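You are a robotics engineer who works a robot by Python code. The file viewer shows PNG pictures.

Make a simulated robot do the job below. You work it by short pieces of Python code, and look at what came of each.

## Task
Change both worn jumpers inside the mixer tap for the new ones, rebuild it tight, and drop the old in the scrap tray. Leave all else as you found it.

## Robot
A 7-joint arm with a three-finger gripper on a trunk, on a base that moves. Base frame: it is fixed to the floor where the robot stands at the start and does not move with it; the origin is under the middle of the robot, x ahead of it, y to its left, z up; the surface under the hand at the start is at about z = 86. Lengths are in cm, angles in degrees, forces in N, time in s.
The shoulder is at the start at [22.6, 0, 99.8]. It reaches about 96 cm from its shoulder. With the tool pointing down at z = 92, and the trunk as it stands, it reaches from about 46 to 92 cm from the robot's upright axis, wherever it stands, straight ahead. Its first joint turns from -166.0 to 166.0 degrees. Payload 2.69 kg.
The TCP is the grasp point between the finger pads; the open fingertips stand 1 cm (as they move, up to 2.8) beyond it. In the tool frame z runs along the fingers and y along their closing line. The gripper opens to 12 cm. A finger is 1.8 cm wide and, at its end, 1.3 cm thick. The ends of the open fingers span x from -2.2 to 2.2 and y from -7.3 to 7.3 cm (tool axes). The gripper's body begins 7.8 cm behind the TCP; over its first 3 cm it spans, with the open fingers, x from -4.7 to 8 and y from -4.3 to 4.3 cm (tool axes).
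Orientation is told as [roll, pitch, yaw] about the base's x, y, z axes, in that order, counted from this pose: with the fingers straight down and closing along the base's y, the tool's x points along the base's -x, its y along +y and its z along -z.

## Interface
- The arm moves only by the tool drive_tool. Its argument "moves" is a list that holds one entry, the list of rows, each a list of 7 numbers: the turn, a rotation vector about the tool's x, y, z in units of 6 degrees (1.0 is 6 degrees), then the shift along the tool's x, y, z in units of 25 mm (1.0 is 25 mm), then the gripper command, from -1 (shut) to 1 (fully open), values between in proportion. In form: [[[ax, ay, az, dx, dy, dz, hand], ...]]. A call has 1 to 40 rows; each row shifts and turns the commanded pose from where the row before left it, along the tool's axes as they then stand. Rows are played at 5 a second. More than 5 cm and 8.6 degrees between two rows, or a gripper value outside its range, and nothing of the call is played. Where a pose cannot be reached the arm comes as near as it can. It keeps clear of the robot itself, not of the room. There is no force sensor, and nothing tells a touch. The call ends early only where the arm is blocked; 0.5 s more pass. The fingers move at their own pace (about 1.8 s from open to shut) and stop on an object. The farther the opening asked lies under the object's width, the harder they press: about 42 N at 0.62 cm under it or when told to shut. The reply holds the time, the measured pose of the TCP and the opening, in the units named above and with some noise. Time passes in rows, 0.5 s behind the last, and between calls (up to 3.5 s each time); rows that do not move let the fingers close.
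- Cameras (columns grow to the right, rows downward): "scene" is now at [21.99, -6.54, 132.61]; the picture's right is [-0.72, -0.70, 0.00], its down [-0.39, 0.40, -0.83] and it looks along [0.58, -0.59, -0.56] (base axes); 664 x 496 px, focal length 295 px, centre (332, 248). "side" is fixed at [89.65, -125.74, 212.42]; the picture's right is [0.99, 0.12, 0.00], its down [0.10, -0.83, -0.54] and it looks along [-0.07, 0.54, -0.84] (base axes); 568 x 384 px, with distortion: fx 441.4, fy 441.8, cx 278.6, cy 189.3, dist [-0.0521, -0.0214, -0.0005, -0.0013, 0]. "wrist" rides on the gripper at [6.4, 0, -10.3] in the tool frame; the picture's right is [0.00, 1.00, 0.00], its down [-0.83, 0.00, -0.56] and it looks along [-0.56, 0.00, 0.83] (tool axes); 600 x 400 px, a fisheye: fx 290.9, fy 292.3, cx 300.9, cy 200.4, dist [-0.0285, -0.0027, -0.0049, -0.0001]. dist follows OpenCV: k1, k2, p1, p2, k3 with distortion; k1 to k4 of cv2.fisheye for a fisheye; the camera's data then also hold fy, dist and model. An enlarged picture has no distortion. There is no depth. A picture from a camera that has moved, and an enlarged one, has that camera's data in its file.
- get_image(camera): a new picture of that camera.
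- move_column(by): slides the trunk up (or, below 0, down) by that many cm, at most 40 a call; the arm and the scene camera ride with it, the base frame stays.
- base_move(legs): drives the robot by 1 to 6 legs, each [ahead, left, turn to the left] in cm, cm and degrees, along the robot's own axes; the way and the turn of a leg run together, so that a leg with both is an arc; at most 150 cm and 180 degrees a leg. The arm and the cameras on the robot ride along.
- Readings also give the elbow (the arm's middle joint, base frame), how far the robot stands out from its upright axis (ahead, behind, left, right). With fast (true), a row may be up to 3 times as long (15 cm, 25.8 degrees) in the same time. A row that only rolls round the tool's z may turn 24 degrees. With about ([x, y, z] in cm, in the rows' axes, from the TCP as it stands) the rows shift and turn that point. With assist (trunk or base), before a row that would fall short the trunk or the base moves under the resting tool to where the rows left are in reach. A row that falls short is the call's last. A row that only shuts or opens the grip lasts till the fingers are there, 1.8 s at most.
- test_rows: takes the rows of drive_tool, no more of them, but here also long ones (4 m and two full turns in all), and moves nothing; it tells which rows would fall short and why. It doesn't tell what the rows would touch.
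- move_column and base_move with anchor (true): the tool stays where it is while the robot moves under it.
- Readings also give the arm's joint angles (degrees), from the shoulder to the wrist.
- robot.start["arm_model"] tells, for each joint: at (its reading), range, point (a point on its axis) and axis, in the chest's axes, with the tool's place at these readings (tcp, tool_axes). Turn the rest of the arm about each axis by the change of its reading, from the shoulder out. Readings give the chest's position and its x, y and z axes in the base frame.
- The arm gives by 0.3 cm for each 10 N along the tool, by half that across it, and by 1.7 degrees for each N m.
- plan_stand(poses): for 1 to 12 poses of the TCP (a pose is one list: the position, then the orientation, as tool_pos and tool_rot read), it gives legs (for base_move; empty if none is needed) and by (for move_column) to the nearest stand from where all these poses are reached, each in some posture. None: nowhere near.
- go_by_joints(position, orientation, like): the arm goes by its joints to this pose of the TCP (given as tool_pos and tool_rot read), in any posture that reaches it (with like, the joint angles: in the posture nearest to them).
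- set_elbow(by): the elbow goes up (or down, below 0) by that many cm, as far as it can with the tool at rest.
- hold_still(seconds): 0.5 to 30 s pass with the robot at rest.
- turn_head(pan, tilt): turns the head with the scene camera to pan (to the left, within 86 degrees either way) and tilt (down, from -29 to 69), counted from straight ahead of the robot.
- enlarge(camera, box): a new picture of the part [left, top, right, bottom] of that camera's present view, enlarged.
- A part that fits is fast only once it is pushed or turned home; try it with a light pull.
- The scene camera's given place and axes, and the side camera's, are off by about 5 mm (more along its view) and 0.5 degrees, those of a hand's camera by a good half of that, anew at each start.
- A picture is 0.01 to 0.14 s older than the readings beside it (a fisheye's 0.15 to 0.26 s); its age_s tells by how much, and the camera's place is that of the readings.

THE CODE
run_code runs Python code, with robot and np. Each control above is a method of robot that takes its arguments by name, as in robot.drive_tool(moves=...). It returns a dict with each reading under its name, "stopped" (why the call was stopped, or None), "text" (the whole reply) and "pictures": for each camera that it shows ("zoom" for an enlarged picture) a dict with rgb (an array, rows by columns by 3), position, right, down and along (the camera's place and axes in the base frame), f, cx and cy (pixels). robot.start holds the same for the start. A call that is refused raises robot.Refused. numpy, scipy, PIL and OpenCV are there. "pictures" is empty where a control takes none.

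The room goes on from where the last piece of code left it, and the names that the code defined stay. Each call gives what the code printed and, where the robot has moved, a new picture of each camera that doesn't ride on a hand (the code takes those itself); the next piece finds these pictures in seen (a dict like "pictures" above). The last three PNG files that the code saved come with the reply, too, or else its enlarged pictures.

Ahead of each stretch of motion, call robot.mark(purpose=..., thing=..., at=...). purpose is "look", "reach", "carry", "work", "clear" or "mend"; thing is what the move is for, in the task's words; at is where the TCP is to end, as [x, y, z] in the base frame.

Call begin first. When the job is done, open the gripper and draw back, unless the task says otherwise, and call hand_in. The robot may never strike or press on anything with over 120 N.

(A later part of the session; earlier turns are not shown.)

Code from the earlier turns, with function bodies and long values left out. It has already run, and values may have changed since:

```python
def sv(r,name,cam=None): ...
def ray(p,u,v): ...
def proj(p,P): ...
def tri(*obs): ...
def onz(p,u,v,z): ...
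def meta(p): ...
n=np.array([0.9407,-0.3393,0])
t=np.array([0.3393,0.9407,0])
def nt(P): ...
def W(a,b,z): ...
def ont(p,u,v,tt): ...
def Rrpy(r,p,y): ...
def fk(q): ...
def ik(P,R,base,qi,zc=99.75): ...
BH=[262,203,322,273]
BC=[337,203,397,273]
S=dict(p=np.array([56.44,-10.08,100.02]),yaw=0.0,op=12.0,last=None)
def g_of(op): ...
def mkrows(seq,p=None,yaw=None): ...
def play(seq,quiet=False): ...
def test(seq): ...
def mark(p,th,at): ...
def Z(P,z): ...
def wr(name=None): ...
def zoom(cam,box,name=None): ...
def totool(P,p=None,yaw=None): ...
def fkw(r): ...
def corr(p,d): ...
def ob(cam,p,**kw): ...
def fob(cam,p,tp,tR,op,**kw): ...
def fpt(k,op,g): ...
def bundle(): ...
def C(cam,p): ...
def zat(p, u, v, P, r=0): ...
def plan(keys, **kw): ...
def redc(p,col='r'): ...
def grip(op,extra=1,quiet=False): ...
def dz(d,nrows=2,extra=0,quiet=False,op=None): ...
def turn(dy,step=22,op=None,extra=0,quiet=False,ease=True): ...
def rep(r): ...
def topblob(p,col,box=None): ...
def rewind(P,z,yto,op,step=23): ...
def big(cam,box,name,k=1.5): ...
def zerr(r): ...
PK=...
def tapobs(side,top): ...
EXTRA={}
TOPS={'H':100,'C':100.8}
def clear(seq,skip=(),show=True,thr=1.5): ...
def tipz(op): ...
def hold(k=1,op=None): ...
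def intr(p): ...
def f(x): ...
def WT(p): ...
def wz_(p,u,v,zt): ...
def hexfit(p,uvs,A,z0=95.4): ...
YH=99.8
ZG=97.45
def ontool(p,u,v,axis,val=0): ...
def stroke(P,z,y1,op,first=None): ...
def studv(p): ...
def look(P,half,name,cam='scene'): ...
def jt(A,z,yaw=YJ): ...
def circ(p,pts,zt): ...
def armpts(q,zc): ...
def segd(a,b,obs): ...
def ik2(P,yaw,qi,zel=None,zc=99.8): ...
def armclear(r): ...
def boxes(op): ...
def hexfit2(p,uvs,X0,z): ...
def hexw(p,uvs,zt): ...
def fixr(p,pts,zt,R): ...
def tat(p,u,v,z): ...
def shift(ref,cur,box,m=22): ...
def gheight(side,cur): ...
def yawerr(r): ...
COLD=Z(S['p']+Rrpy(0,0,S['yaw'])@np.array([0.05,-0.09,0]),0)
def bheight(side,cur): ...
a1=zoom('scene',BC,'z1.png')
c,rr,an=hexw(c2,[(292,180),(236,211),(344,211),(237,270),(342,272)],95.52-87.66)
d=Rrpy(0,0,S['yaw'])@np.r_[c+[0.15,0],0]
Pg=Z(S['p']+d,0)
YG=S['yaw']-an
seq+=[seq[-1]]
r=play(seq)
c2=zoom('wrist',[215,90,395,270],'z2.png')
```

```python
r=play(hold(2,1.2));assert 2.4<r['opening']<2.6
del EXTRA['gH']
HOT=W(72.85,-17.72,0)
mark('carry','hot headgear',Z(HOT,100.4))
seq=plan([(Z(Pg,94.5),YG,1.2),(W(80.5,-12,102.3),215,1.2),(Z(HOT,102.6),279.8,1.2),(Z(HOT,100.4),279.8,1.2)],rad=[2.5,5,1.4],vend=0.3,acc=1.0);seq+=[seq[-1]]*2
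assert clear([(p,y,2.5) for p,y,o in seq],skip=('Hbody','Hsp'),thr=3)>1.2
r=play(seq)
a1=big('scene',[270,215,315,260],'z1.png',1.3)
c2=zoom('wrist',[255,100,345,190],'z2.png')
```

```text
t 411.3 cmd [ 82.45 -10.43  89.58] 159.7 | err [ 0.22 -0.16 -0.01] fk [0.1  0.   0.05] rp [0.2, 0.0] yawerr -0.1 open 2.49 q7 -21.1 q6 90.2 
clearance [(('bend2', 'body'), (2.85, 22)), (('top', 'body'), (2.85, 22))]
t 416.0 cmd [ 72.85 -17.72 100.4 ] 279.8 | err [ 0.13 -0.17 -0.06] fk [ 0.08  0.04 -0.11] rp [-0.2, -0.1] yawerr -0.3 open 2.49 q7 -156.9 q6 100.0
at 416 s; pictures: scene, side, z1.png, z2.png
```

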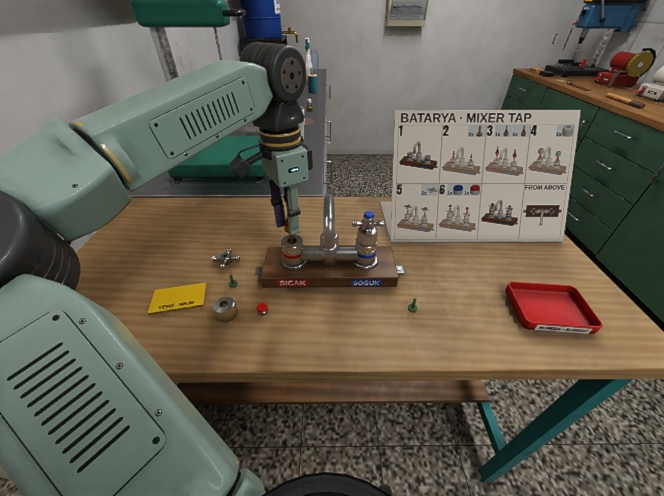

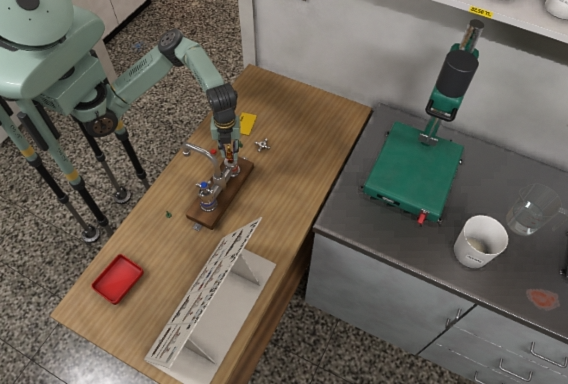

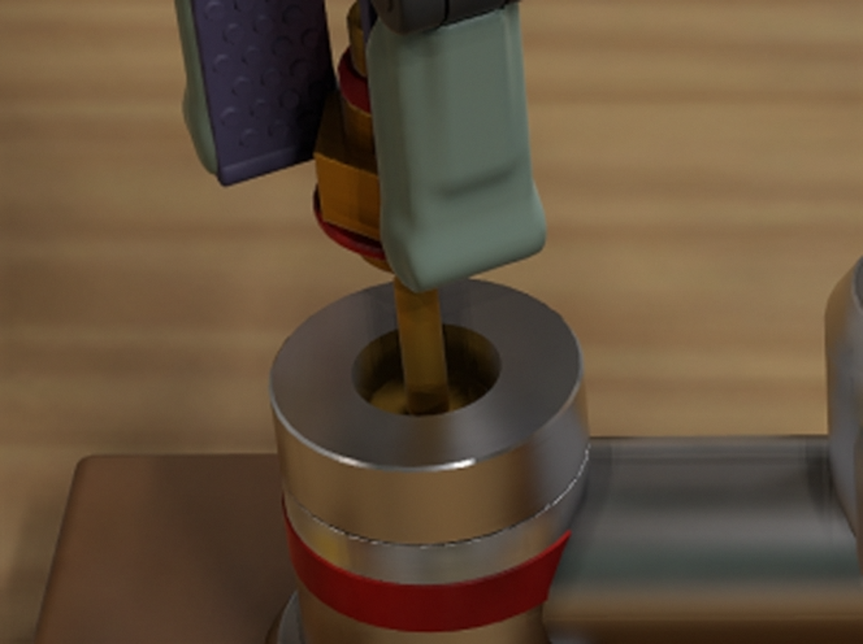

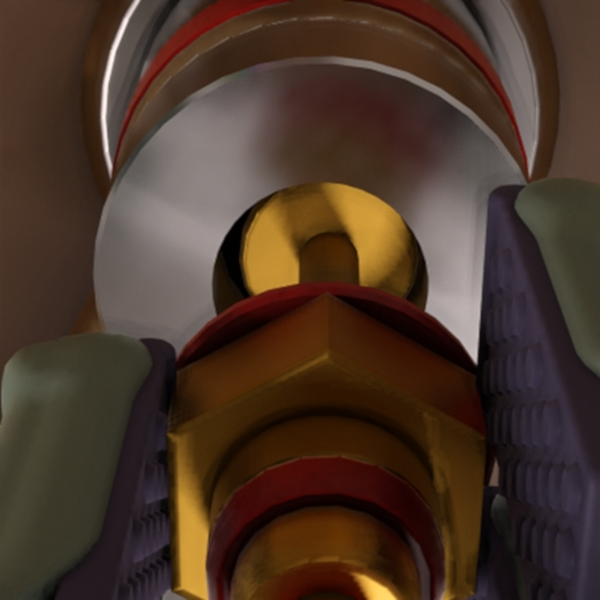

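```python
za=100.32
print('outer',circ(c2,[(320,57),(94,270),(160,124),(480,122),(100,325)],za-94.27),'bore',circ(c2,[(321,182),(213,280),(428,280),(250,208),(394,208)],za-94.27))
print('stem base front',wz_(c2,329,232,za-93.33),'stem L/R',wz_(c2,300,265,za-93.6),wz_(c2,358,265,za-93.6),'disc L/R',wz_(c2,241,255,za-93.33),wz_(c2,421,258,za-93.33))
print('hex',hexw(c2,[(329,357),(170,435),(484,437)],1.92),'top v',wz_(c2,329,357,1.92),'bottom v',wz_(c2,329,294,3.0))
print('washer',circ(c2,[(329,282),(178,358),(476,362),(240,303),(415,304)],3.1))
pS=C('scene',a1);k=1.3
print('scene bore',nt(onz(pS,426/k,369/k,94.27)),'stem',zat(pS,417/k,295/k,W(72.88,0,0)),'washer left',zat(pS,313/k,200/k,W(72.88,0,0)))
```

```text
outer (array([ 0.05, -0.04]), 2.178) bore (array([ 0.05, -0.03]), 1.038)
stem base front [0.25 0.05 6.99] stem L/R [ 0.01 -0.24  6.72] [0.02 0.34 6.72] disc L/R [ 0.   -0.83  6.99] [-0.01  0.98  6.99]
hex (array([-0.24,  0.  ]), 1.43, -0.2) top v [1.19 0.   1.92] bottom v [1.24 0.01 3.  ]
washer (array([-0.13,  0.  ]), 1.431)
scene bore [ 72.85 -17.68  94.27] stem [ 72.88 -17.66  95.56] washer left [ 72.88 -16.39  97.2 ]
at 416 s; pictures: none, as the robot has not moved
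```

```python
HOT=Z(S['p']+Rrpy(0,0,S['yaw'])@np.array([0.15,0.04,0]),0);print(nt(HOT))
mark('carry','hot headgear',Z(HOT,97.85))
r=play([(Z(HOT,z),279.8,1.2) for z in (100.25,100.0,99.75,99.5,99.3,99.3)])
if zerr(r)<0.15:
    r=play([(Z(HOT,z),279.8,1.2) for z in (98.9,98.5,98.15,97.85,97.85)])
a1=big('scene',[270,215,315,260],'z1.png',1.3)
c2=zoom('wrist',[255,100,345,190],'z2.png')
```

```text
[ 72.81 -17.57   0.  ]
t 417.6 cmd [ 72.81 -17.57  99.3 ] 279.8 | err [ 0.08 -0.04 -0.06] fk [ 0.06  0.05 -0.  ] rp [-0.1, -0.1] yawerr -0.3 open 2.49 q7 -157.0 q6 99.0 
t 418.7 cmd [ 72.81 -17.57  97.85] 279.8 | err [ 0.04 -0.11  0.2 ] fk [-0.05 -0.08  0.17] rp [-0.2, 0.0] yawerr -0.4 open 2.49 q7 -157.5 q6 97.9
at 419 s; pictures: scene, side, z1.png, z2.png
```

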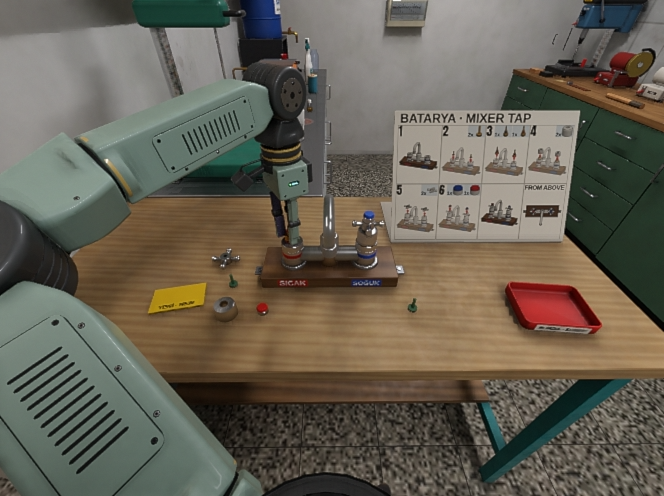

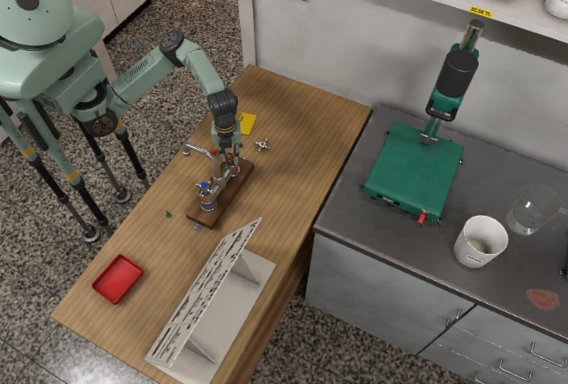

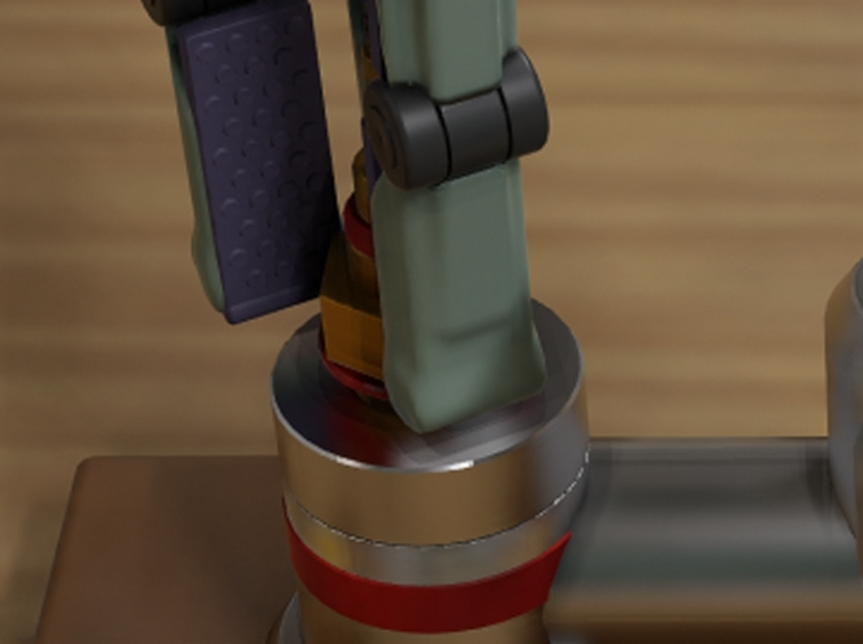

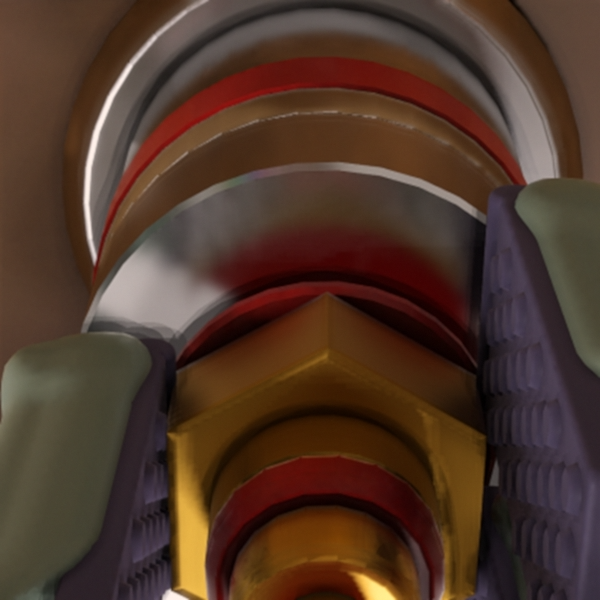

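```python
HOT=W(72.86,-17.69,0)
mark('work','hot headgear',Z(HOT,97.45))
r=play(stroke(HOT,97.72,YH,1.2))
r=play([(Z(HOT,98.3),YH,1.2)]*2);print(zerr(r))
assert zerr(r)<-0.2
for i in range(1,5):
    zg=ZG+0.6-0.1*i
    r=play(([(Z(HOT,zg),YH,1.2)] if i==1 else [])+rewind(HOT,zg,279.8,3.9)+[(Z(HOT,zg),279.8,3.9),(Z(HOT,zg),279.8,1.2)],quiet=True)
    r=play(stroke(HOT,zg-0.2,YH,1.2))
    if r['opening']>2.52 or yawerr(r)>0.8: break
c2=zoom('wrist',[215,90,395,270],'z3.png')
```

```text
t 421.3 cmd [ 72.86 -17.69  97.72] 99.8 | err [ 0.04 -0.2   0.28] fk [ 0.03 -0.22  0.23] rp [0.0, 0.2] yawerr -0.1 open 2.49 q7 19.2 q6 104.2 
t 421.7 cmd [ 72.86 -17.69  98.3 ] 99.8 | err [ 0.04 -0.2  -0.3 ] fk [ 0.15 -0.18 -0.33] rp [0.1, 0.1] yawerr -0.1 open 2.49 q7 19.2 q6 104.2 
-0.3163733941892275
t 428.4 cmd [ 72.86 -17.69  97.75] 99.8 | err [0.13 0.01 0.14] fk [ 0.03 -0.13  0.29] rp [0.0, 0.0] yawerr -0.2 open 2.49 q7 18.9 q6 105.1 
t 434.9 cmd [ 72.86 -17.69  97.65] 99.8 | err [ 0.09 -0.03  0.12] fk [ 0.01 -0.15  0.22] rp [-0.1, 0.0] yawerr -0.2 open 2.49 q7 19.8 q6 103.0 
t 441.1 cmd [ 72.86 -17.69  97.55] 99.8 | err [-0.04  0.1   0.15] fk [-0.03 -0.08  0.18] rp [-0.2, -0.1] yawerr 0.0 open 2.49 q7 19.3 q6 103.2 
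t 447.5 cmd [ 72.86 -17.69  97.45] 99.8 | err [-0.01 -0.09  0.14] fk [ 0.07 -0.03  0.07] rp [-0.2, 0.0] yawerr 0.1 open 2.49 q7 19.1 q6 103.5
at 447 s; pictures: scene, side, z3.png
```

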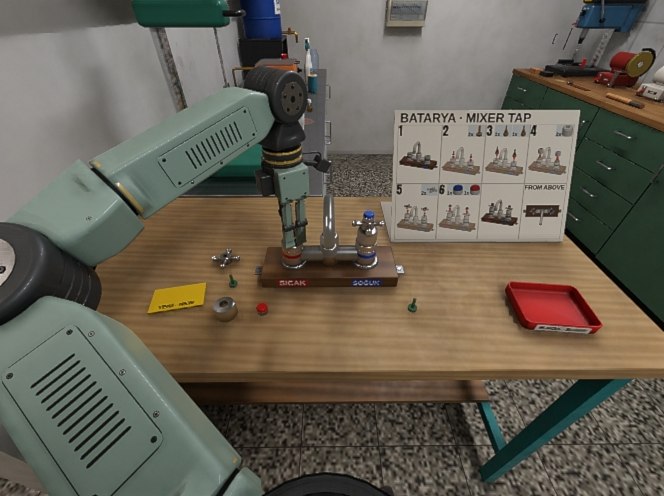

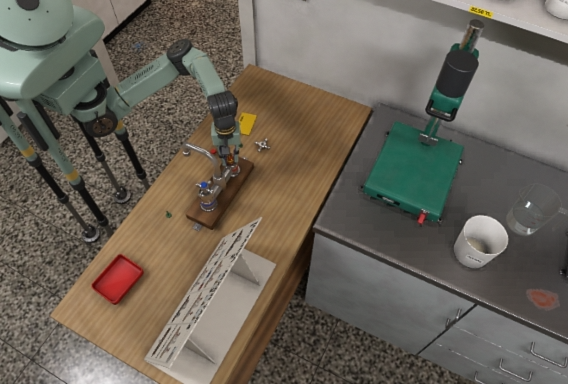

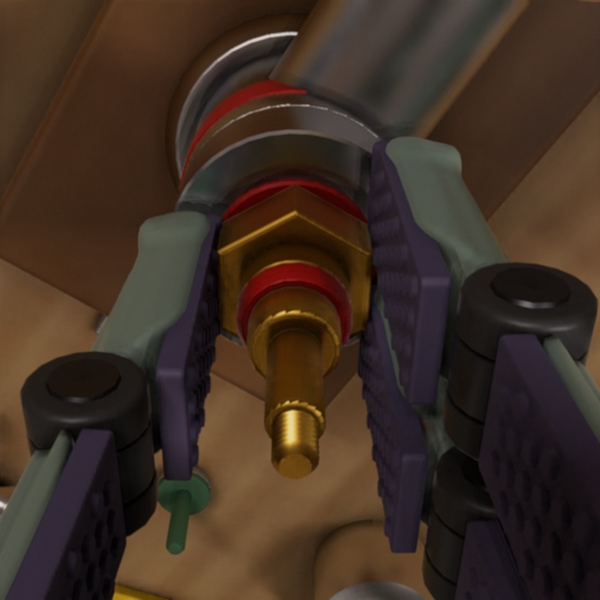

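```python
zg=97.53
r=play(rewind(HOT,zg,279.8,3.9)+[(Z(HOT,zg),279.8,3.9),(Z(HOT,zg),279.8,0.0)],quiet=True)
r=play(stroke(HOT,97.38,110,0.0));o0=2.49
for i in range(5):
    if yawerr(r)>1.6 or r['opening']-o0>0.03: break
    stp=10 if i==0 else 6
    if S['yaw']-stp<80: break
    r=play([(Z(HOT,97.38),S['yaw']-a,0.0) for a in (stp/2,stp)])
c2=zoom('wrist',[215,90,395,270],'z3.png')
```

```text
t 454.1 cmd [ 72.86 -17.69  97.38] 110.0 | err [-0.05 -0.12  0.07] fk [-0.05  0.07  0.14] rp [0.0, 0.1] yawerr 0.1 open 2.49 q7 9.0 q6 103.5 
t 454.9 cmd [ 72.86 -17.69  97.38] 100.0 | err [-0.05 -0.11  0.06] fk [-0.04  0.04  0.16] rp [-0.1, 0.0] yawerr 0.4 open 2.49 q7 18.4 q6 104.4 
t 455.6 cmd [ 72.86 -17.69  97.38] 94.0 | err [-0.05 -0.09  0.08] fk [-0.02  0.07  0.17] rp [0.0, -0.1] yawerr 1.7 open 2.54 q7 22.9 q6 104.9
at 456 s; pictures: scene, side, z3.png
```

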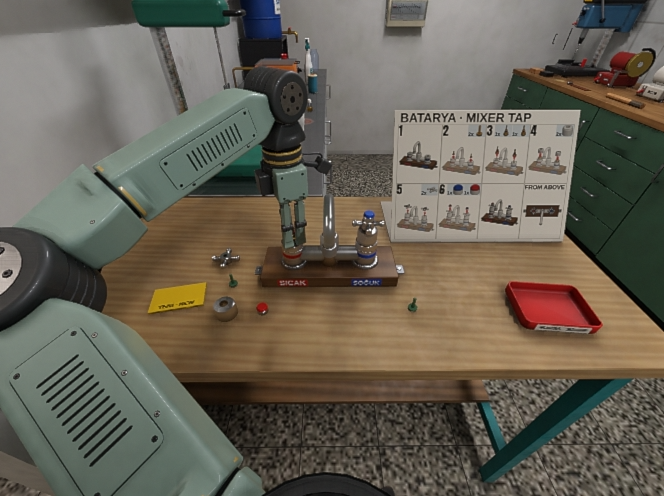

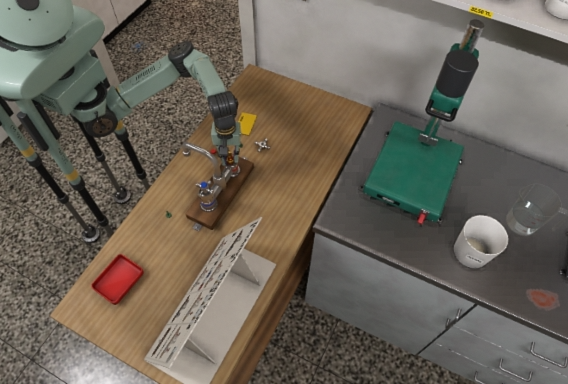

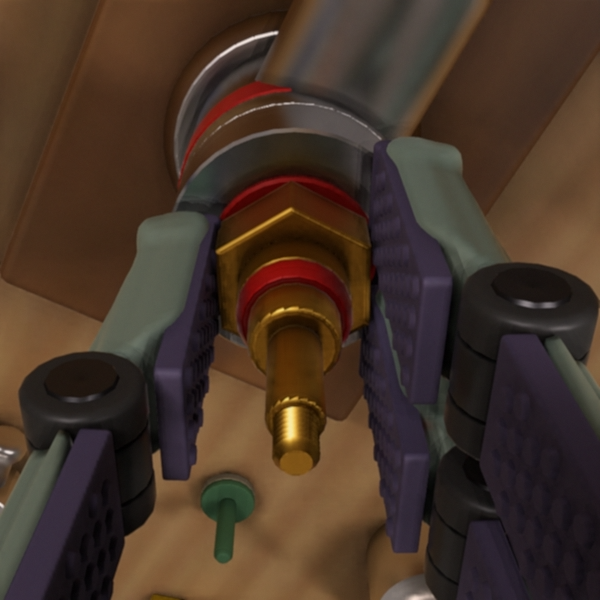

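```python
mark('clear','hot headgear',Z(HOT,103.5))
r=play([(Z(HOT,97.45),95.7,3.9)],quiet=True)
Ps=PK['sH']+0.03*n+0.05*t
mark('reach','hot shroud',Z(Ps,89.08))
seq=plan([(Z(HOT,104.3),95.7,3.9),(Z(W(65,-9.5,0),102.5),135,5.6),(Z(Ps,95),160.2,5.6),(Z(Ps,92.6),160.2,5.6)],rad=[1.3,5,1.5],vend=0.5);seq+=[seq[-1]]
assert clear(seq,skip=('Hbody','Hsp'),thr=3)>1.0
r=play(seq)
c2=zoom('wrist',[185,60,425,300],'z3.png')
a1=zoom('scene',BH,'z1.png');gheight('H',a1)
```

```text
clearance [(('bend2', 'body'), (1.96, 0)), (('top', 'body'), (1.96, 0)), (('bend1', 'body'), (2.61, 0)), (('bend1', 'cam'), (2.73, 0))]
t 459.5 cmd [61.53 -5.75 92.6 ] 160.2 | err [ 0.21  0.05 -0.07] fk [ 0.14  0.16 -0.06] rp [-0.1, 0.1] yawerr -0.1 open 5.54 q7 -29.3 q6 95.9 
  above old height by 0.006 cm (-0.95, 0.98) (-0.77, 1.0)
at 460 s; pictures: scene, side, z3.png, z1.png
```

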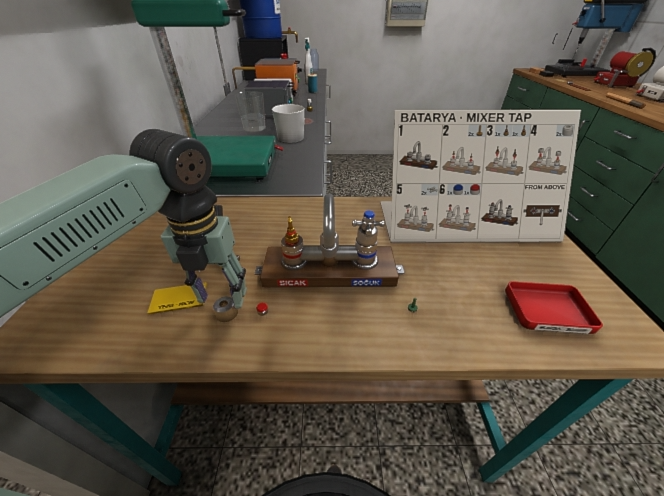

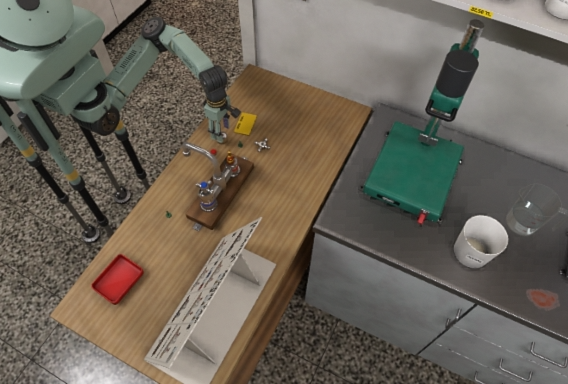

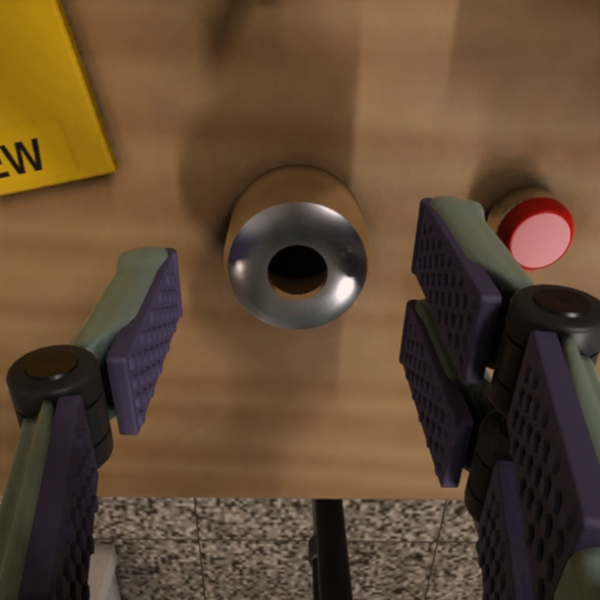

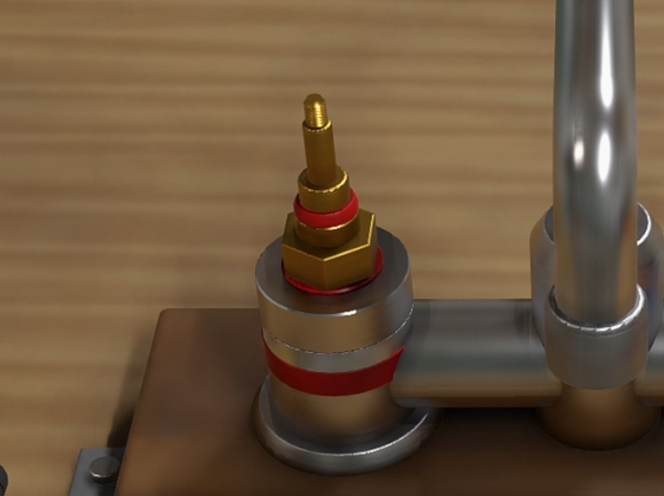

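```python
c,rr=circ(c2,[(298,245),(267,271),(328,271),(298,299)],92.54-88.9);print(c,rr)
d=Rrpy(0,0,S['yaw'])@np.r_[c-[0,0.04],0];assert np.linalg.norm(d)<0.5
Ps=Z(S['p']+d,0)
mark('reach','hot shroud',Z(Ps,89.08))
r=play(plan([(Z(Ps,89.08),160.2,5.6)],v=2,vend=0.4)+[(Z(Ps,89.08),160.2,2.8)]*2)
assert 3.8<r['opening']<4.05
HOT=W(72.85,-17.73,0)
mark('carry','hot shroud',Z(HOT,97.5))
seq=plan([(Z(Ps,94.5),160.2,2.8),(Z(W(65,-9.5,0),103.8),160.2,2.8),(Z(HOT,105.4),160.2,2.8),(Z(HOT,102.2),160.2,2.8)],rad=[2,5,1.3],vend=0.4,acc=1.0);seq+=[seq[-1]]
assert clear([(p,y,3.9) for p,y,o in seq],skip=('Hbody','Hsp'))>1.0
r=play(seq)
a1=zoom('scene',[262,190,322,260],'z1.png')
c2=zoom('wrist',[215,90,395,270],'z3.png')
```

```text
[-0.12  0.08] 0.772
t 461.8 cmd [61.41 -5.79 89.08] 160.2 | err [0.23 0.03 0.06] fk [0.17 0.08 0.04] rp [-0.1, 0.2] yawerr -0.2 open 3.95 q7 -30.1 q6 93.2 
clearance (('bend1', 'f2k'), (2.82, 12))
t 464.6 cmd [ 72.85 -17.73 102.2 ] 160.2 | err [0.12 0.09 0.12] fk [ 0.08  0.02 -0.07] rp [0.0, 0.0] yawerr -0.2 open 3.95 q7 -37.6 q6 103.4
at 465 s; pictures: scene, side, z1.png, z3.png
```

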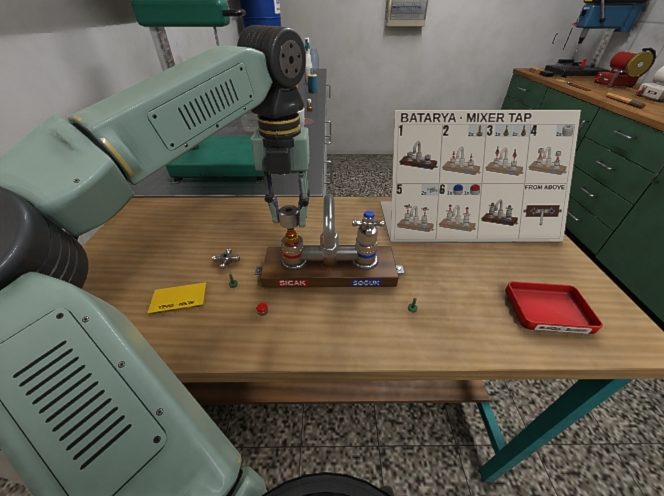

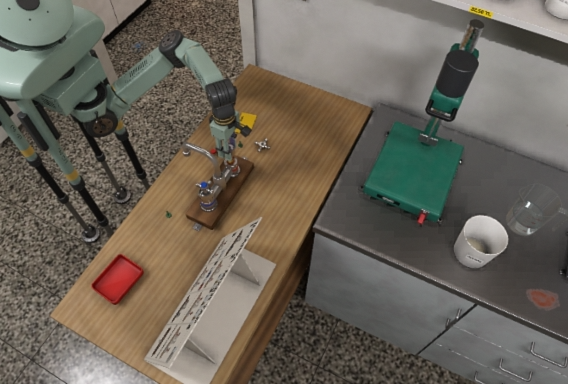

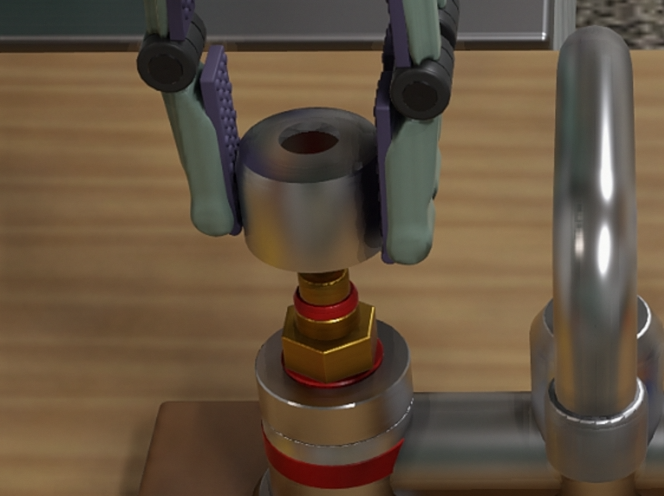

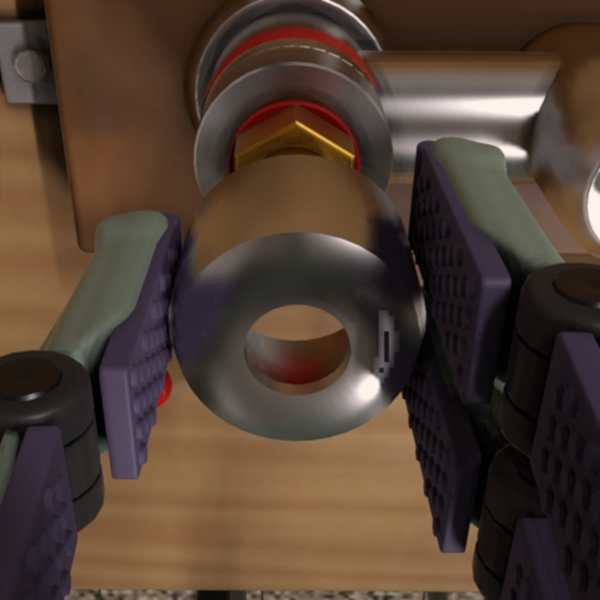

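```python
co=fixr(c2,[(294,62),(194,160),(393,160),(222,95),(365,94)],102.2-94.27,2.17);cs,rs=circ(c2,[(297,305),(243,350),(351,350),(297,396)],0.2)
print(co,cs,rs,'vertex',wz_(c2,297,121,102.2-95.51))
d=Rrpy(0,0,S['yaw'])@np.r_[co-cs+[0,0.04],0];print(nt(d));assert np.linalg.norm(d)<0.35
HOT=Z(S['p']+d,0);print(nt(HOT))
r=play(plan([(Z(HOT,101.2),160.2,2.8),(Z(HOT,98.6),160.2,2.8)],v=1.2,vend=0.5)+[(Z(HOT,z),160.2,2.8) for z in (98.2,97.85,97.5,97.15,97.15)])
print('rests at',S['p'][2]+zerr(r))
a1=zoom('scene',BH,'z1.png')
c3=zoom('wrist',[185,60,425,300],'z3.png')
```

```text
[-0.14  0.  ] [-0.06  0.02] 0.787 vertex [1.24 0.05 6.69]
[-0.08 -0.02  0.  ]
[ 72.77 -17.75   0.  ]
t 466.5 cmd [ 72.77 -17.75  97.15] 160.2 | err [ 0.27 -0.01  0.42] fk [ 0.12 -0.15  0.35] rp [0.0, 0.2] yawerr -0.2 open 3.95 q7 -39.2 q6 99.2 
rests at 97.53339277664129
at 467 s; pictures: scene, side, z1.png, z3.png
```

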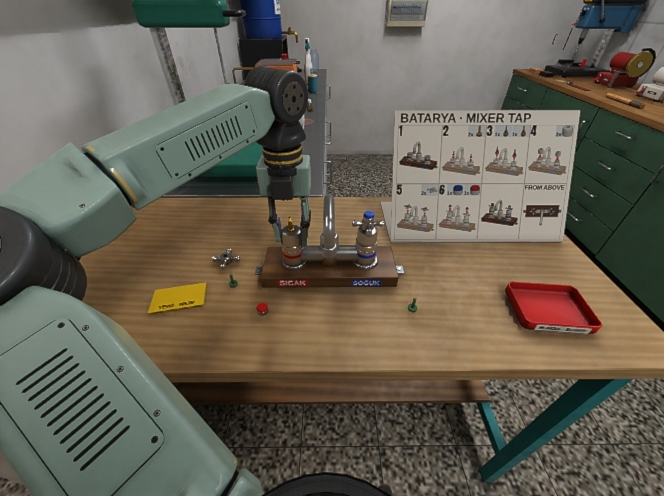

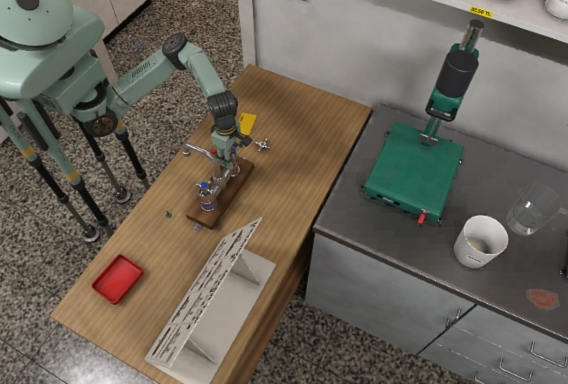

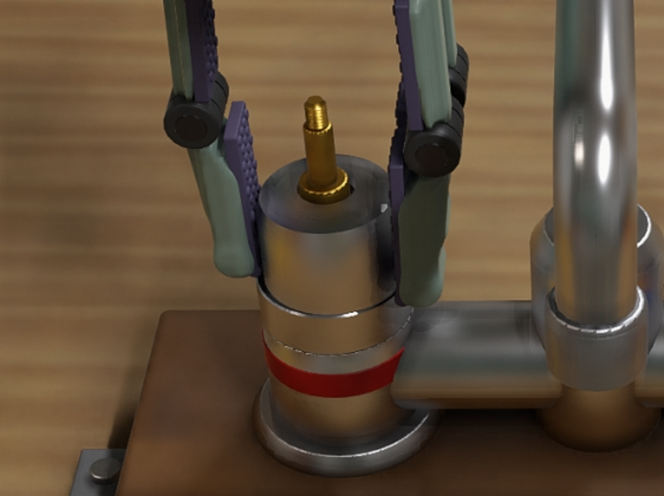

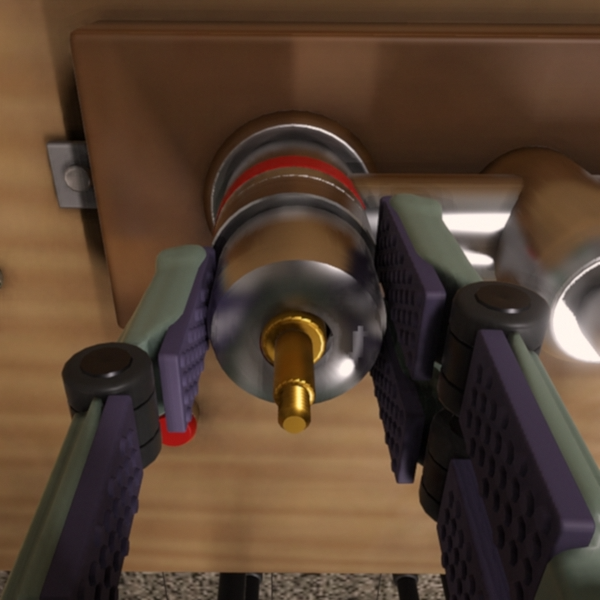

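```python
mark('clear','hot shroud',Z(HOT,103.5))
r=play([(Z(HOT,97.42),160.2,3.95-1.15),(Z(HOT,97.48),160.2,5.4)],quiet=True)
TOPS['H']=97.4
Ph=PK['hH']-0.1*n
mark('reach','hot handle',Z(Ph,88.7))
seq=plan([(Z(HOT,104.3),160.2,5.4),(Z(W(75,-6.5,0),102.5),160.2,5.4),(Z(Ph,95),160.2,7.6),(Z(Ph,91.6),160.2,7.6)],rad=[1.3,5,1.5],vend=0.5);seq+=[seq[-1]]
assert clear(seq,skip=('Hbody','Hsp'),thr=3)>1.0
r=play(seq)
c2=zoom('wrist',[185,60,425,300],'z3.png')
```

```text
clearance [(('hub', 'f2'), (1.85, 0)), (('riser', 'f2k'), (2.05, 0)), (('bend1', 'f2k'), (2.05, 1)), (('bend2', 'f2k'), (2.05, 1))]
t 470.0 cmd [75.9 -2.  91.6] 160.2 | err [ 0.15 -0.1   0.04] fk [ 0.05 -0.13 -0.08] rp [0.1, 0.1] yawerr -0.3 open 7.6 q7 -17.6 q6 98.0
at 470 s; pictures: scene, side, z3.png
```

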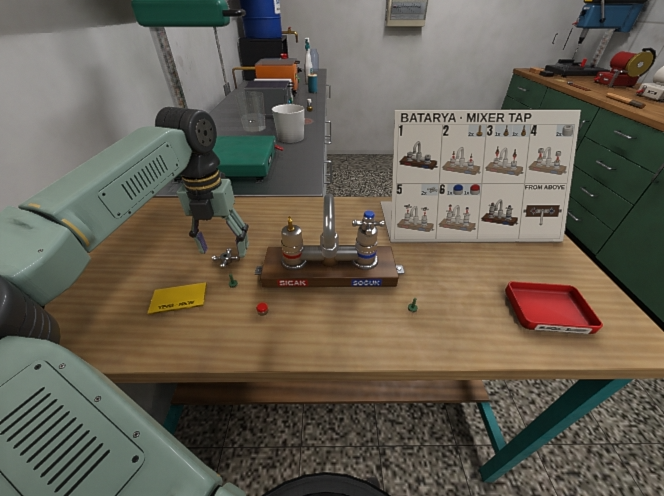

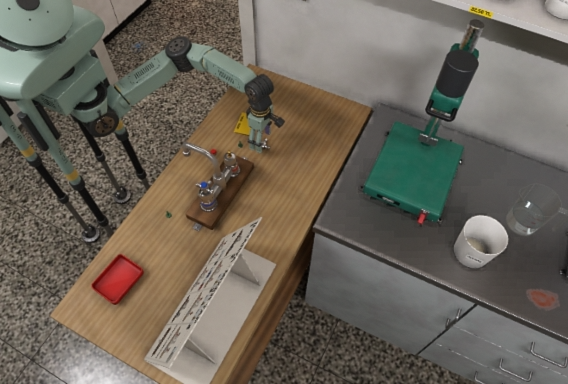

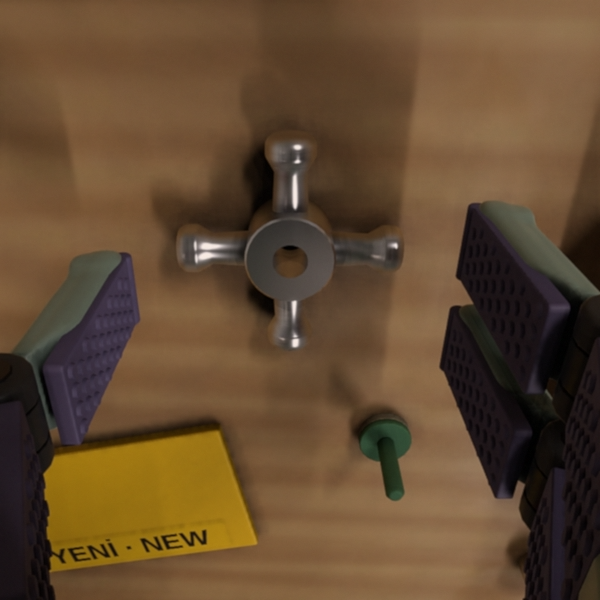

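```python
c,rr=circ(c2,[(290,245),(272,262),(308,262),(290,279)],91.57-87.58);print(c,rr)
d=Rrpy(0,0,S['yaw'])@np.r_[c,0];assert np.linalg.norm(d)<0.5
Ph=Z(S['p']+d,0)
mark('reach','hot handle',Z(Ph,88.7))
r=play(plan([(Z(Ph,88.7),160.2,7.6)],v=1.6,vend=0.4)+[(Z(Ph,88.7),160.2,5.2)]*2)
assert 5.9<r['opening']<6.4
HOT=W(72.78,-17.72,0)
mark('carry','hot handle',Z(HOT,100.3))
seq=plan([(Z(Ph,93.5),160.2,5.2),(Z(W(75,-6.5,0),103.8),160.2,5.2),(Z(HOT,105.4),160.2,5.2),(Z(HOT,103.35),160.2,5.2)],rad=[2,5,1.3],vend=0.3,acc=1.0);seq+=[seq[-1]]*2
assert clear([(p,y,6.2) for p,y,o in seq],skip=('Hbody','Hsp'))>1.0
r=play(seq)
a1=zoom('scene',[262,190,322,260],'z1.png')
c2=zoom('wrist',[255,110,345,200],'z3.png')
c3=zoom('wrist',[255,75,345,165],'z2.png')
```

```text
[ 0.   -0.11] 0.474
t 472.1 cmd [75.9  -1.89 88.7 ] 160.2 | err [ 0.23 -0.09 -0.04] fk [ 0.05 -0.16 -0.09] rp [0.1, 0.1] yawerr -0.3 open 6.18 q7 -18.2 q6 95.7 
clearance (('bend1', 'f2k'), (1.68, 13))
t 475.0 cmd [ 72.78 -17.72 103.35] 160.2 | err [ 0.18  0.08 -0.1 ] fk [ 0.06 -0.1  -0.18] rp [0.1, 0.1] yawerr -0.3 open 6.18 q7 -37.3 q6 104.4
at 475 s; pictures: scene, side, z1.png, z3.png, z2.png
```

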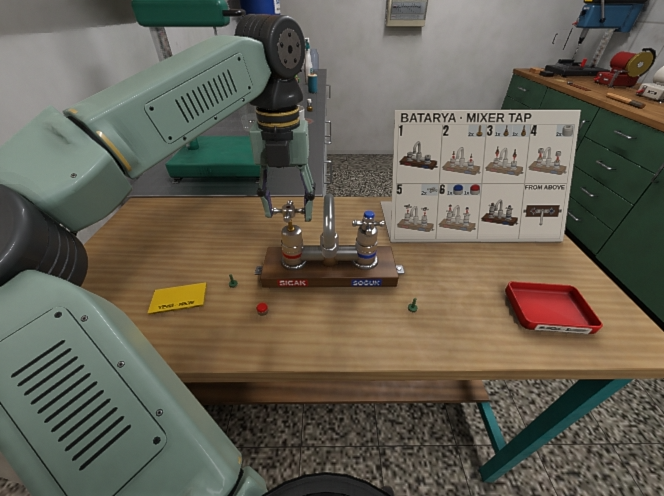

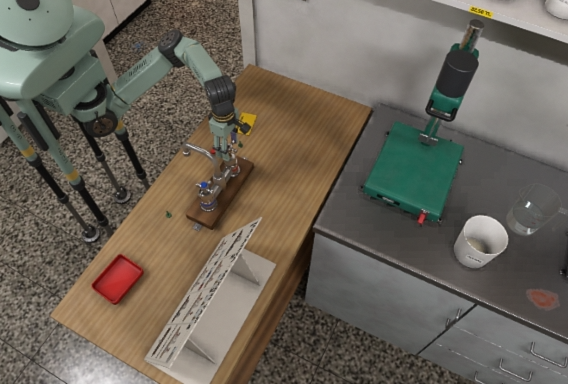

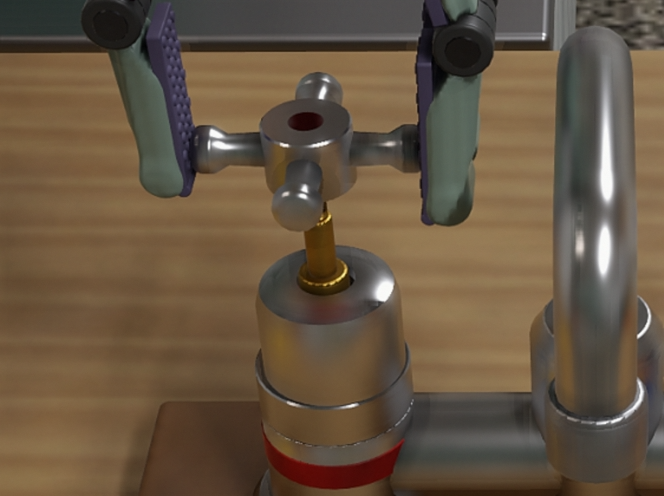

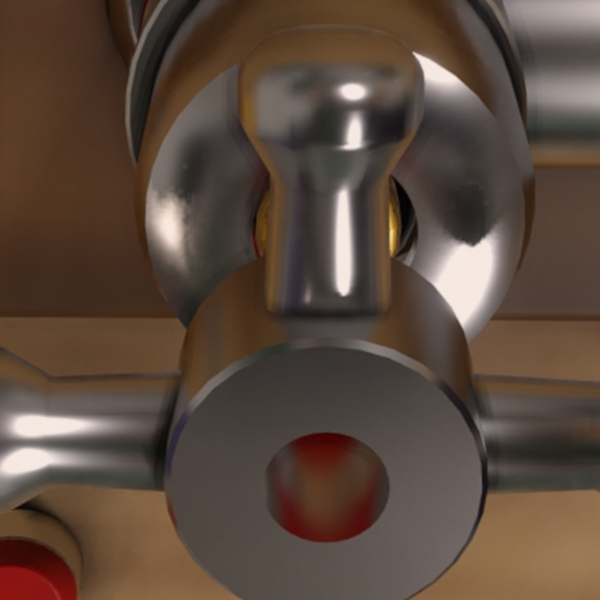

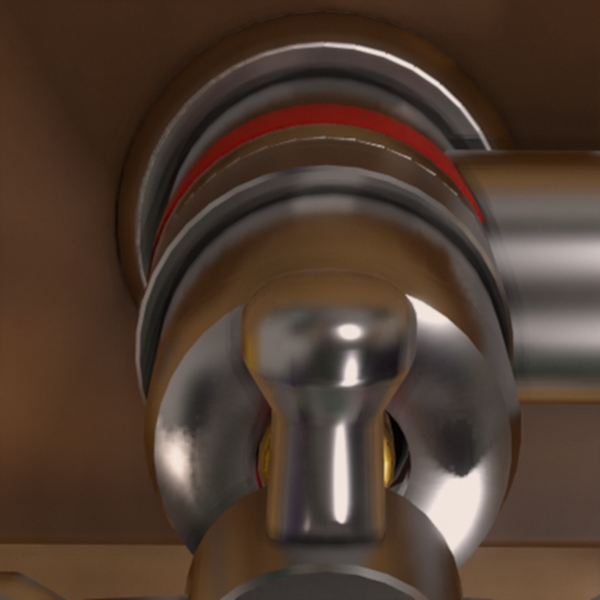

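```python
HOT=Z(S['p']+Rrpy(0,0,S['yaw'])@np.array([0.0,0.02,0]),0)
r=play([(Z(HOT,z),160.2,5.2) for z in (103.1,102.75,102.4,102.05,101.75,101.75)])
if zerr(r)<0.18:
    r=play([(Z(HOT,z),160.2,5.2) for z in (101.3,100.8,100.4,100.1,99.85,99.85)])
print('rests at',S['p'][2]+zerr(r))
a1=zoom('scene',BH,'z1.png')
c3=zoom('wrist',[185,60,425,300],'z2.png')
```

```text
t 476.4 cmd [ 72.78 -17.74 101.75] 160.2 | err [ 0.15 -0.02 -0.06] fk [ 0.09 -0.11 -0.11] rp [0.1, 0.1] yawerr -0.2 open 6.18 q7 -37.9 q6 103.0 
t 477.7 cmd [ 72.78 -17.74  99.85] 160.2 | err [ 0.16 -0.01  0.47] fk [ 0.05 -0.12  0.38] rp [0.0, 0.3] yawerr -0.2 open 6.18 q7 -38.5 q6 101.6 
rests at 100.27401589094647
at 478 s; pictures: scene, side, z1.png, z2.png
```

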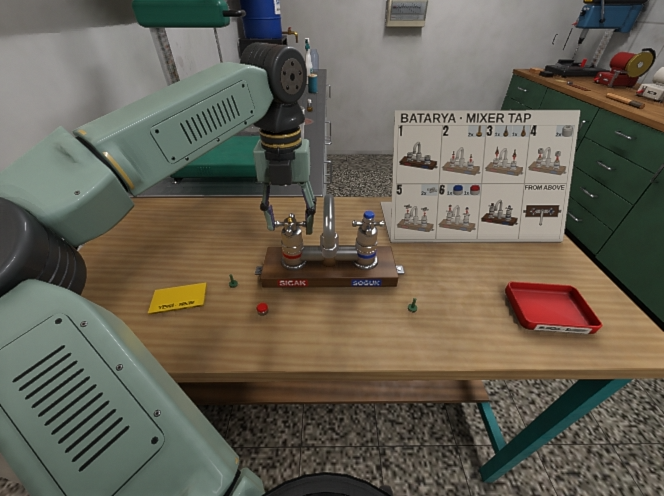

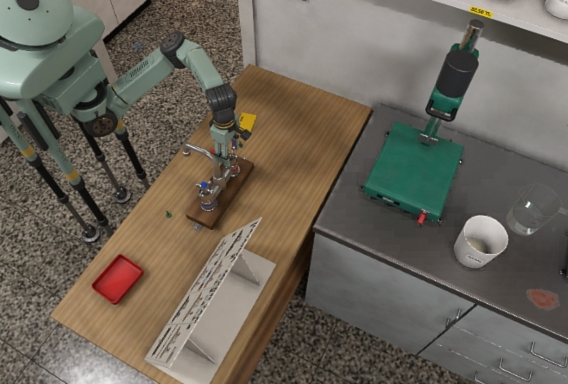

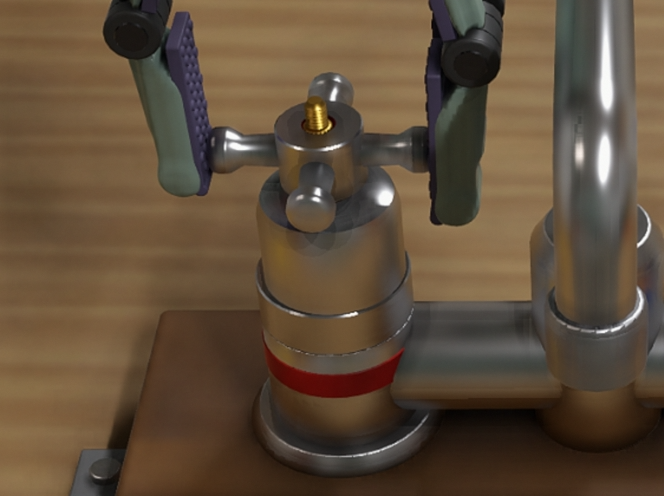

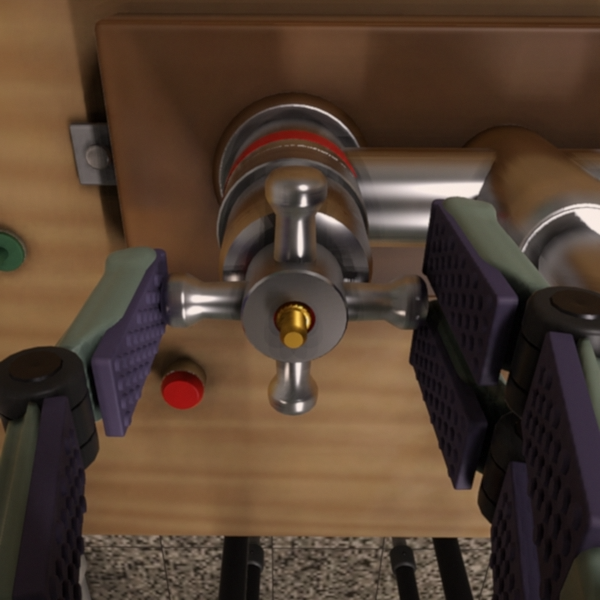

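```python
mark('clear','hot handle',Z(HOT,104))
r=play([(Z(HOT,100.2),160.2,5.2),(Z(HOT,100.28),160.2,7.3)],quiet=True)
TOPS['H']=100
Pb=W(61.78,-12.5,0);YB=215
mark('reach','red button',Z(Pb,89.08))
seq=plan([(Z(HOT,104.3),160.2,7.3),(Z(W(64,-13,0),103.5),185,4.0),(Z(Pb,94.5),YB,4.0),(Z(Pb,91.3),YB,4.0)],rad=[1.3,5,1.5],vend=0.5);seq+=[seq[-1]]
assert clear(seq,skip=('Hh2',),thr=3)>1.0
r=play(seq)
c2=zoom('wrist',[215,90,395,270],'z3.png')
```

```text
clearance [(('riser', 'f2k'), (1.11, 0)), (('bend1', 'f2k'), (1.11, 0)), (('bend2', 'f2k'), (1.11, 0)), (('top', 'f2k'), (1.12, 1))]
t 481.6 cmd [ 61.78 -12.5   91.3 ] 215.0 | err [ 0.13 -0.04 -0.06] fk [0.04 0.04 0.12] rp [0.0, -0.1] yawerr -0.3 open 3.97 q7 -94.4 q6 92.7
at 482 s; pictures: scene, side, z3.png
```

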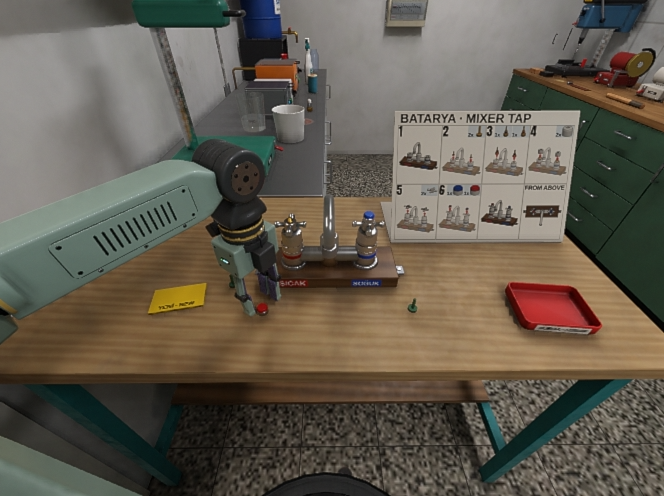

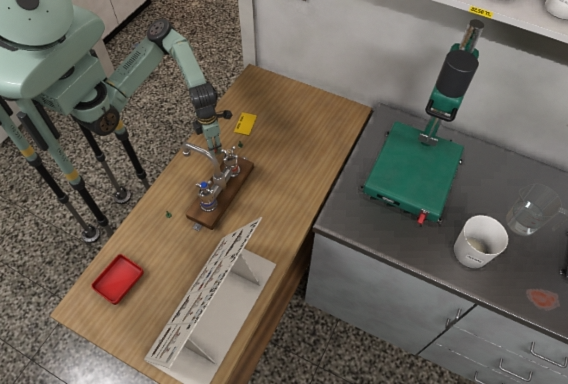

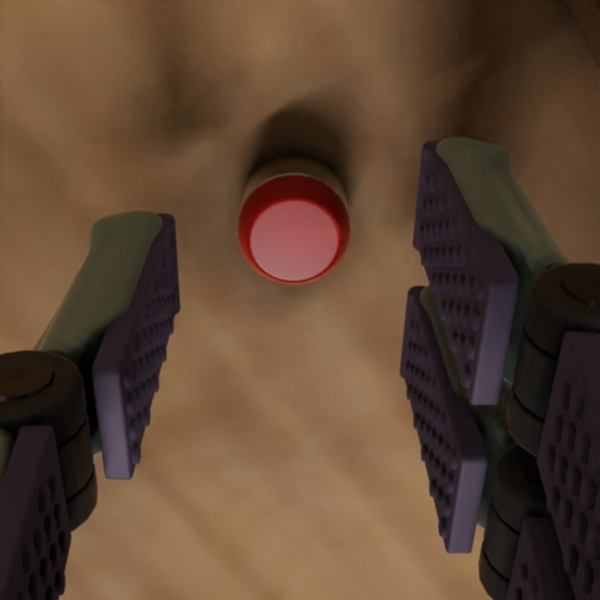

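```python
c,rr=circ(c2,[(294,198),(249,239),(340,239),(294,281)],91.32-87.4);print(c,rr)
d=Rrpy(0,0,S['yaw'])@np.r_[c-[0.03,0.04],0];assert np.linalg.norm(d)<0.5
Pb=Z(S['p']+d,0)
mark('reach','red button',Z(Pb,89.08))
r=play(plan([(Z(Pb,89.08),YB,4.0)],v=1.5,vend=0.4)+[(Z(Pb,89.08),YB,1.0)]*2)
assert 1.85<r['opening']<2.1
HOT=W(72.78,-17.73,0)
mark('carry','red button',Z(HOT,102.8))
seq=plan([(Z(Pb,93),YB,1.0),(Z(W(64.5,-13.5,0),104.5),250,1.0),(Z(HOT,105.8),283,1.0),(Z(HOT,103.6),283,1.0)],rad=[2,5,1.2],vend=0.3);seq+=[seq[-1]]*2
assert clear([(p,y,2.0) for p,y,o in seq],skip=('Hsp',),thr=2.5)>1.0
r=play(seq)
a1=zoom('scene',[262,190,322,260],'z1.png')
c2=zoom('wrist',[250,75,350,205],'z3.png')
```

```text
[-0.05  0.  ] 0.822
t 483.9 cmd [ 61.7  -12.54  89.08] 215.0 | err [0.05 0.07 0.02] fk [0.03 0.07 0.11] rp [0.0, -0.2] yawerr -0.4 open 1.97 q7 -94.9 q6 90.8 
clearance [(('Hh1', 'f2'), (1.8, 15)), (('Hh1', 'f1'), (1.8, 15)), (('Hh2', 'f2'), (1.8, 15)), (('Hh2', 'f1'), (1.83, 15))]
t 487.2 cmd [ 72.78 -17.73 103.6 ] 283.0 | err [ 0.1  -0.04 -0.07] fk [ 0.05  0.01 -0.1 ] rp [-0.2, 0.0] yawerr -0.2 open 1.97 q7 -157.6 q6 100.7
at 487 s; pictures: scene, side, z1.png, z3.png
```

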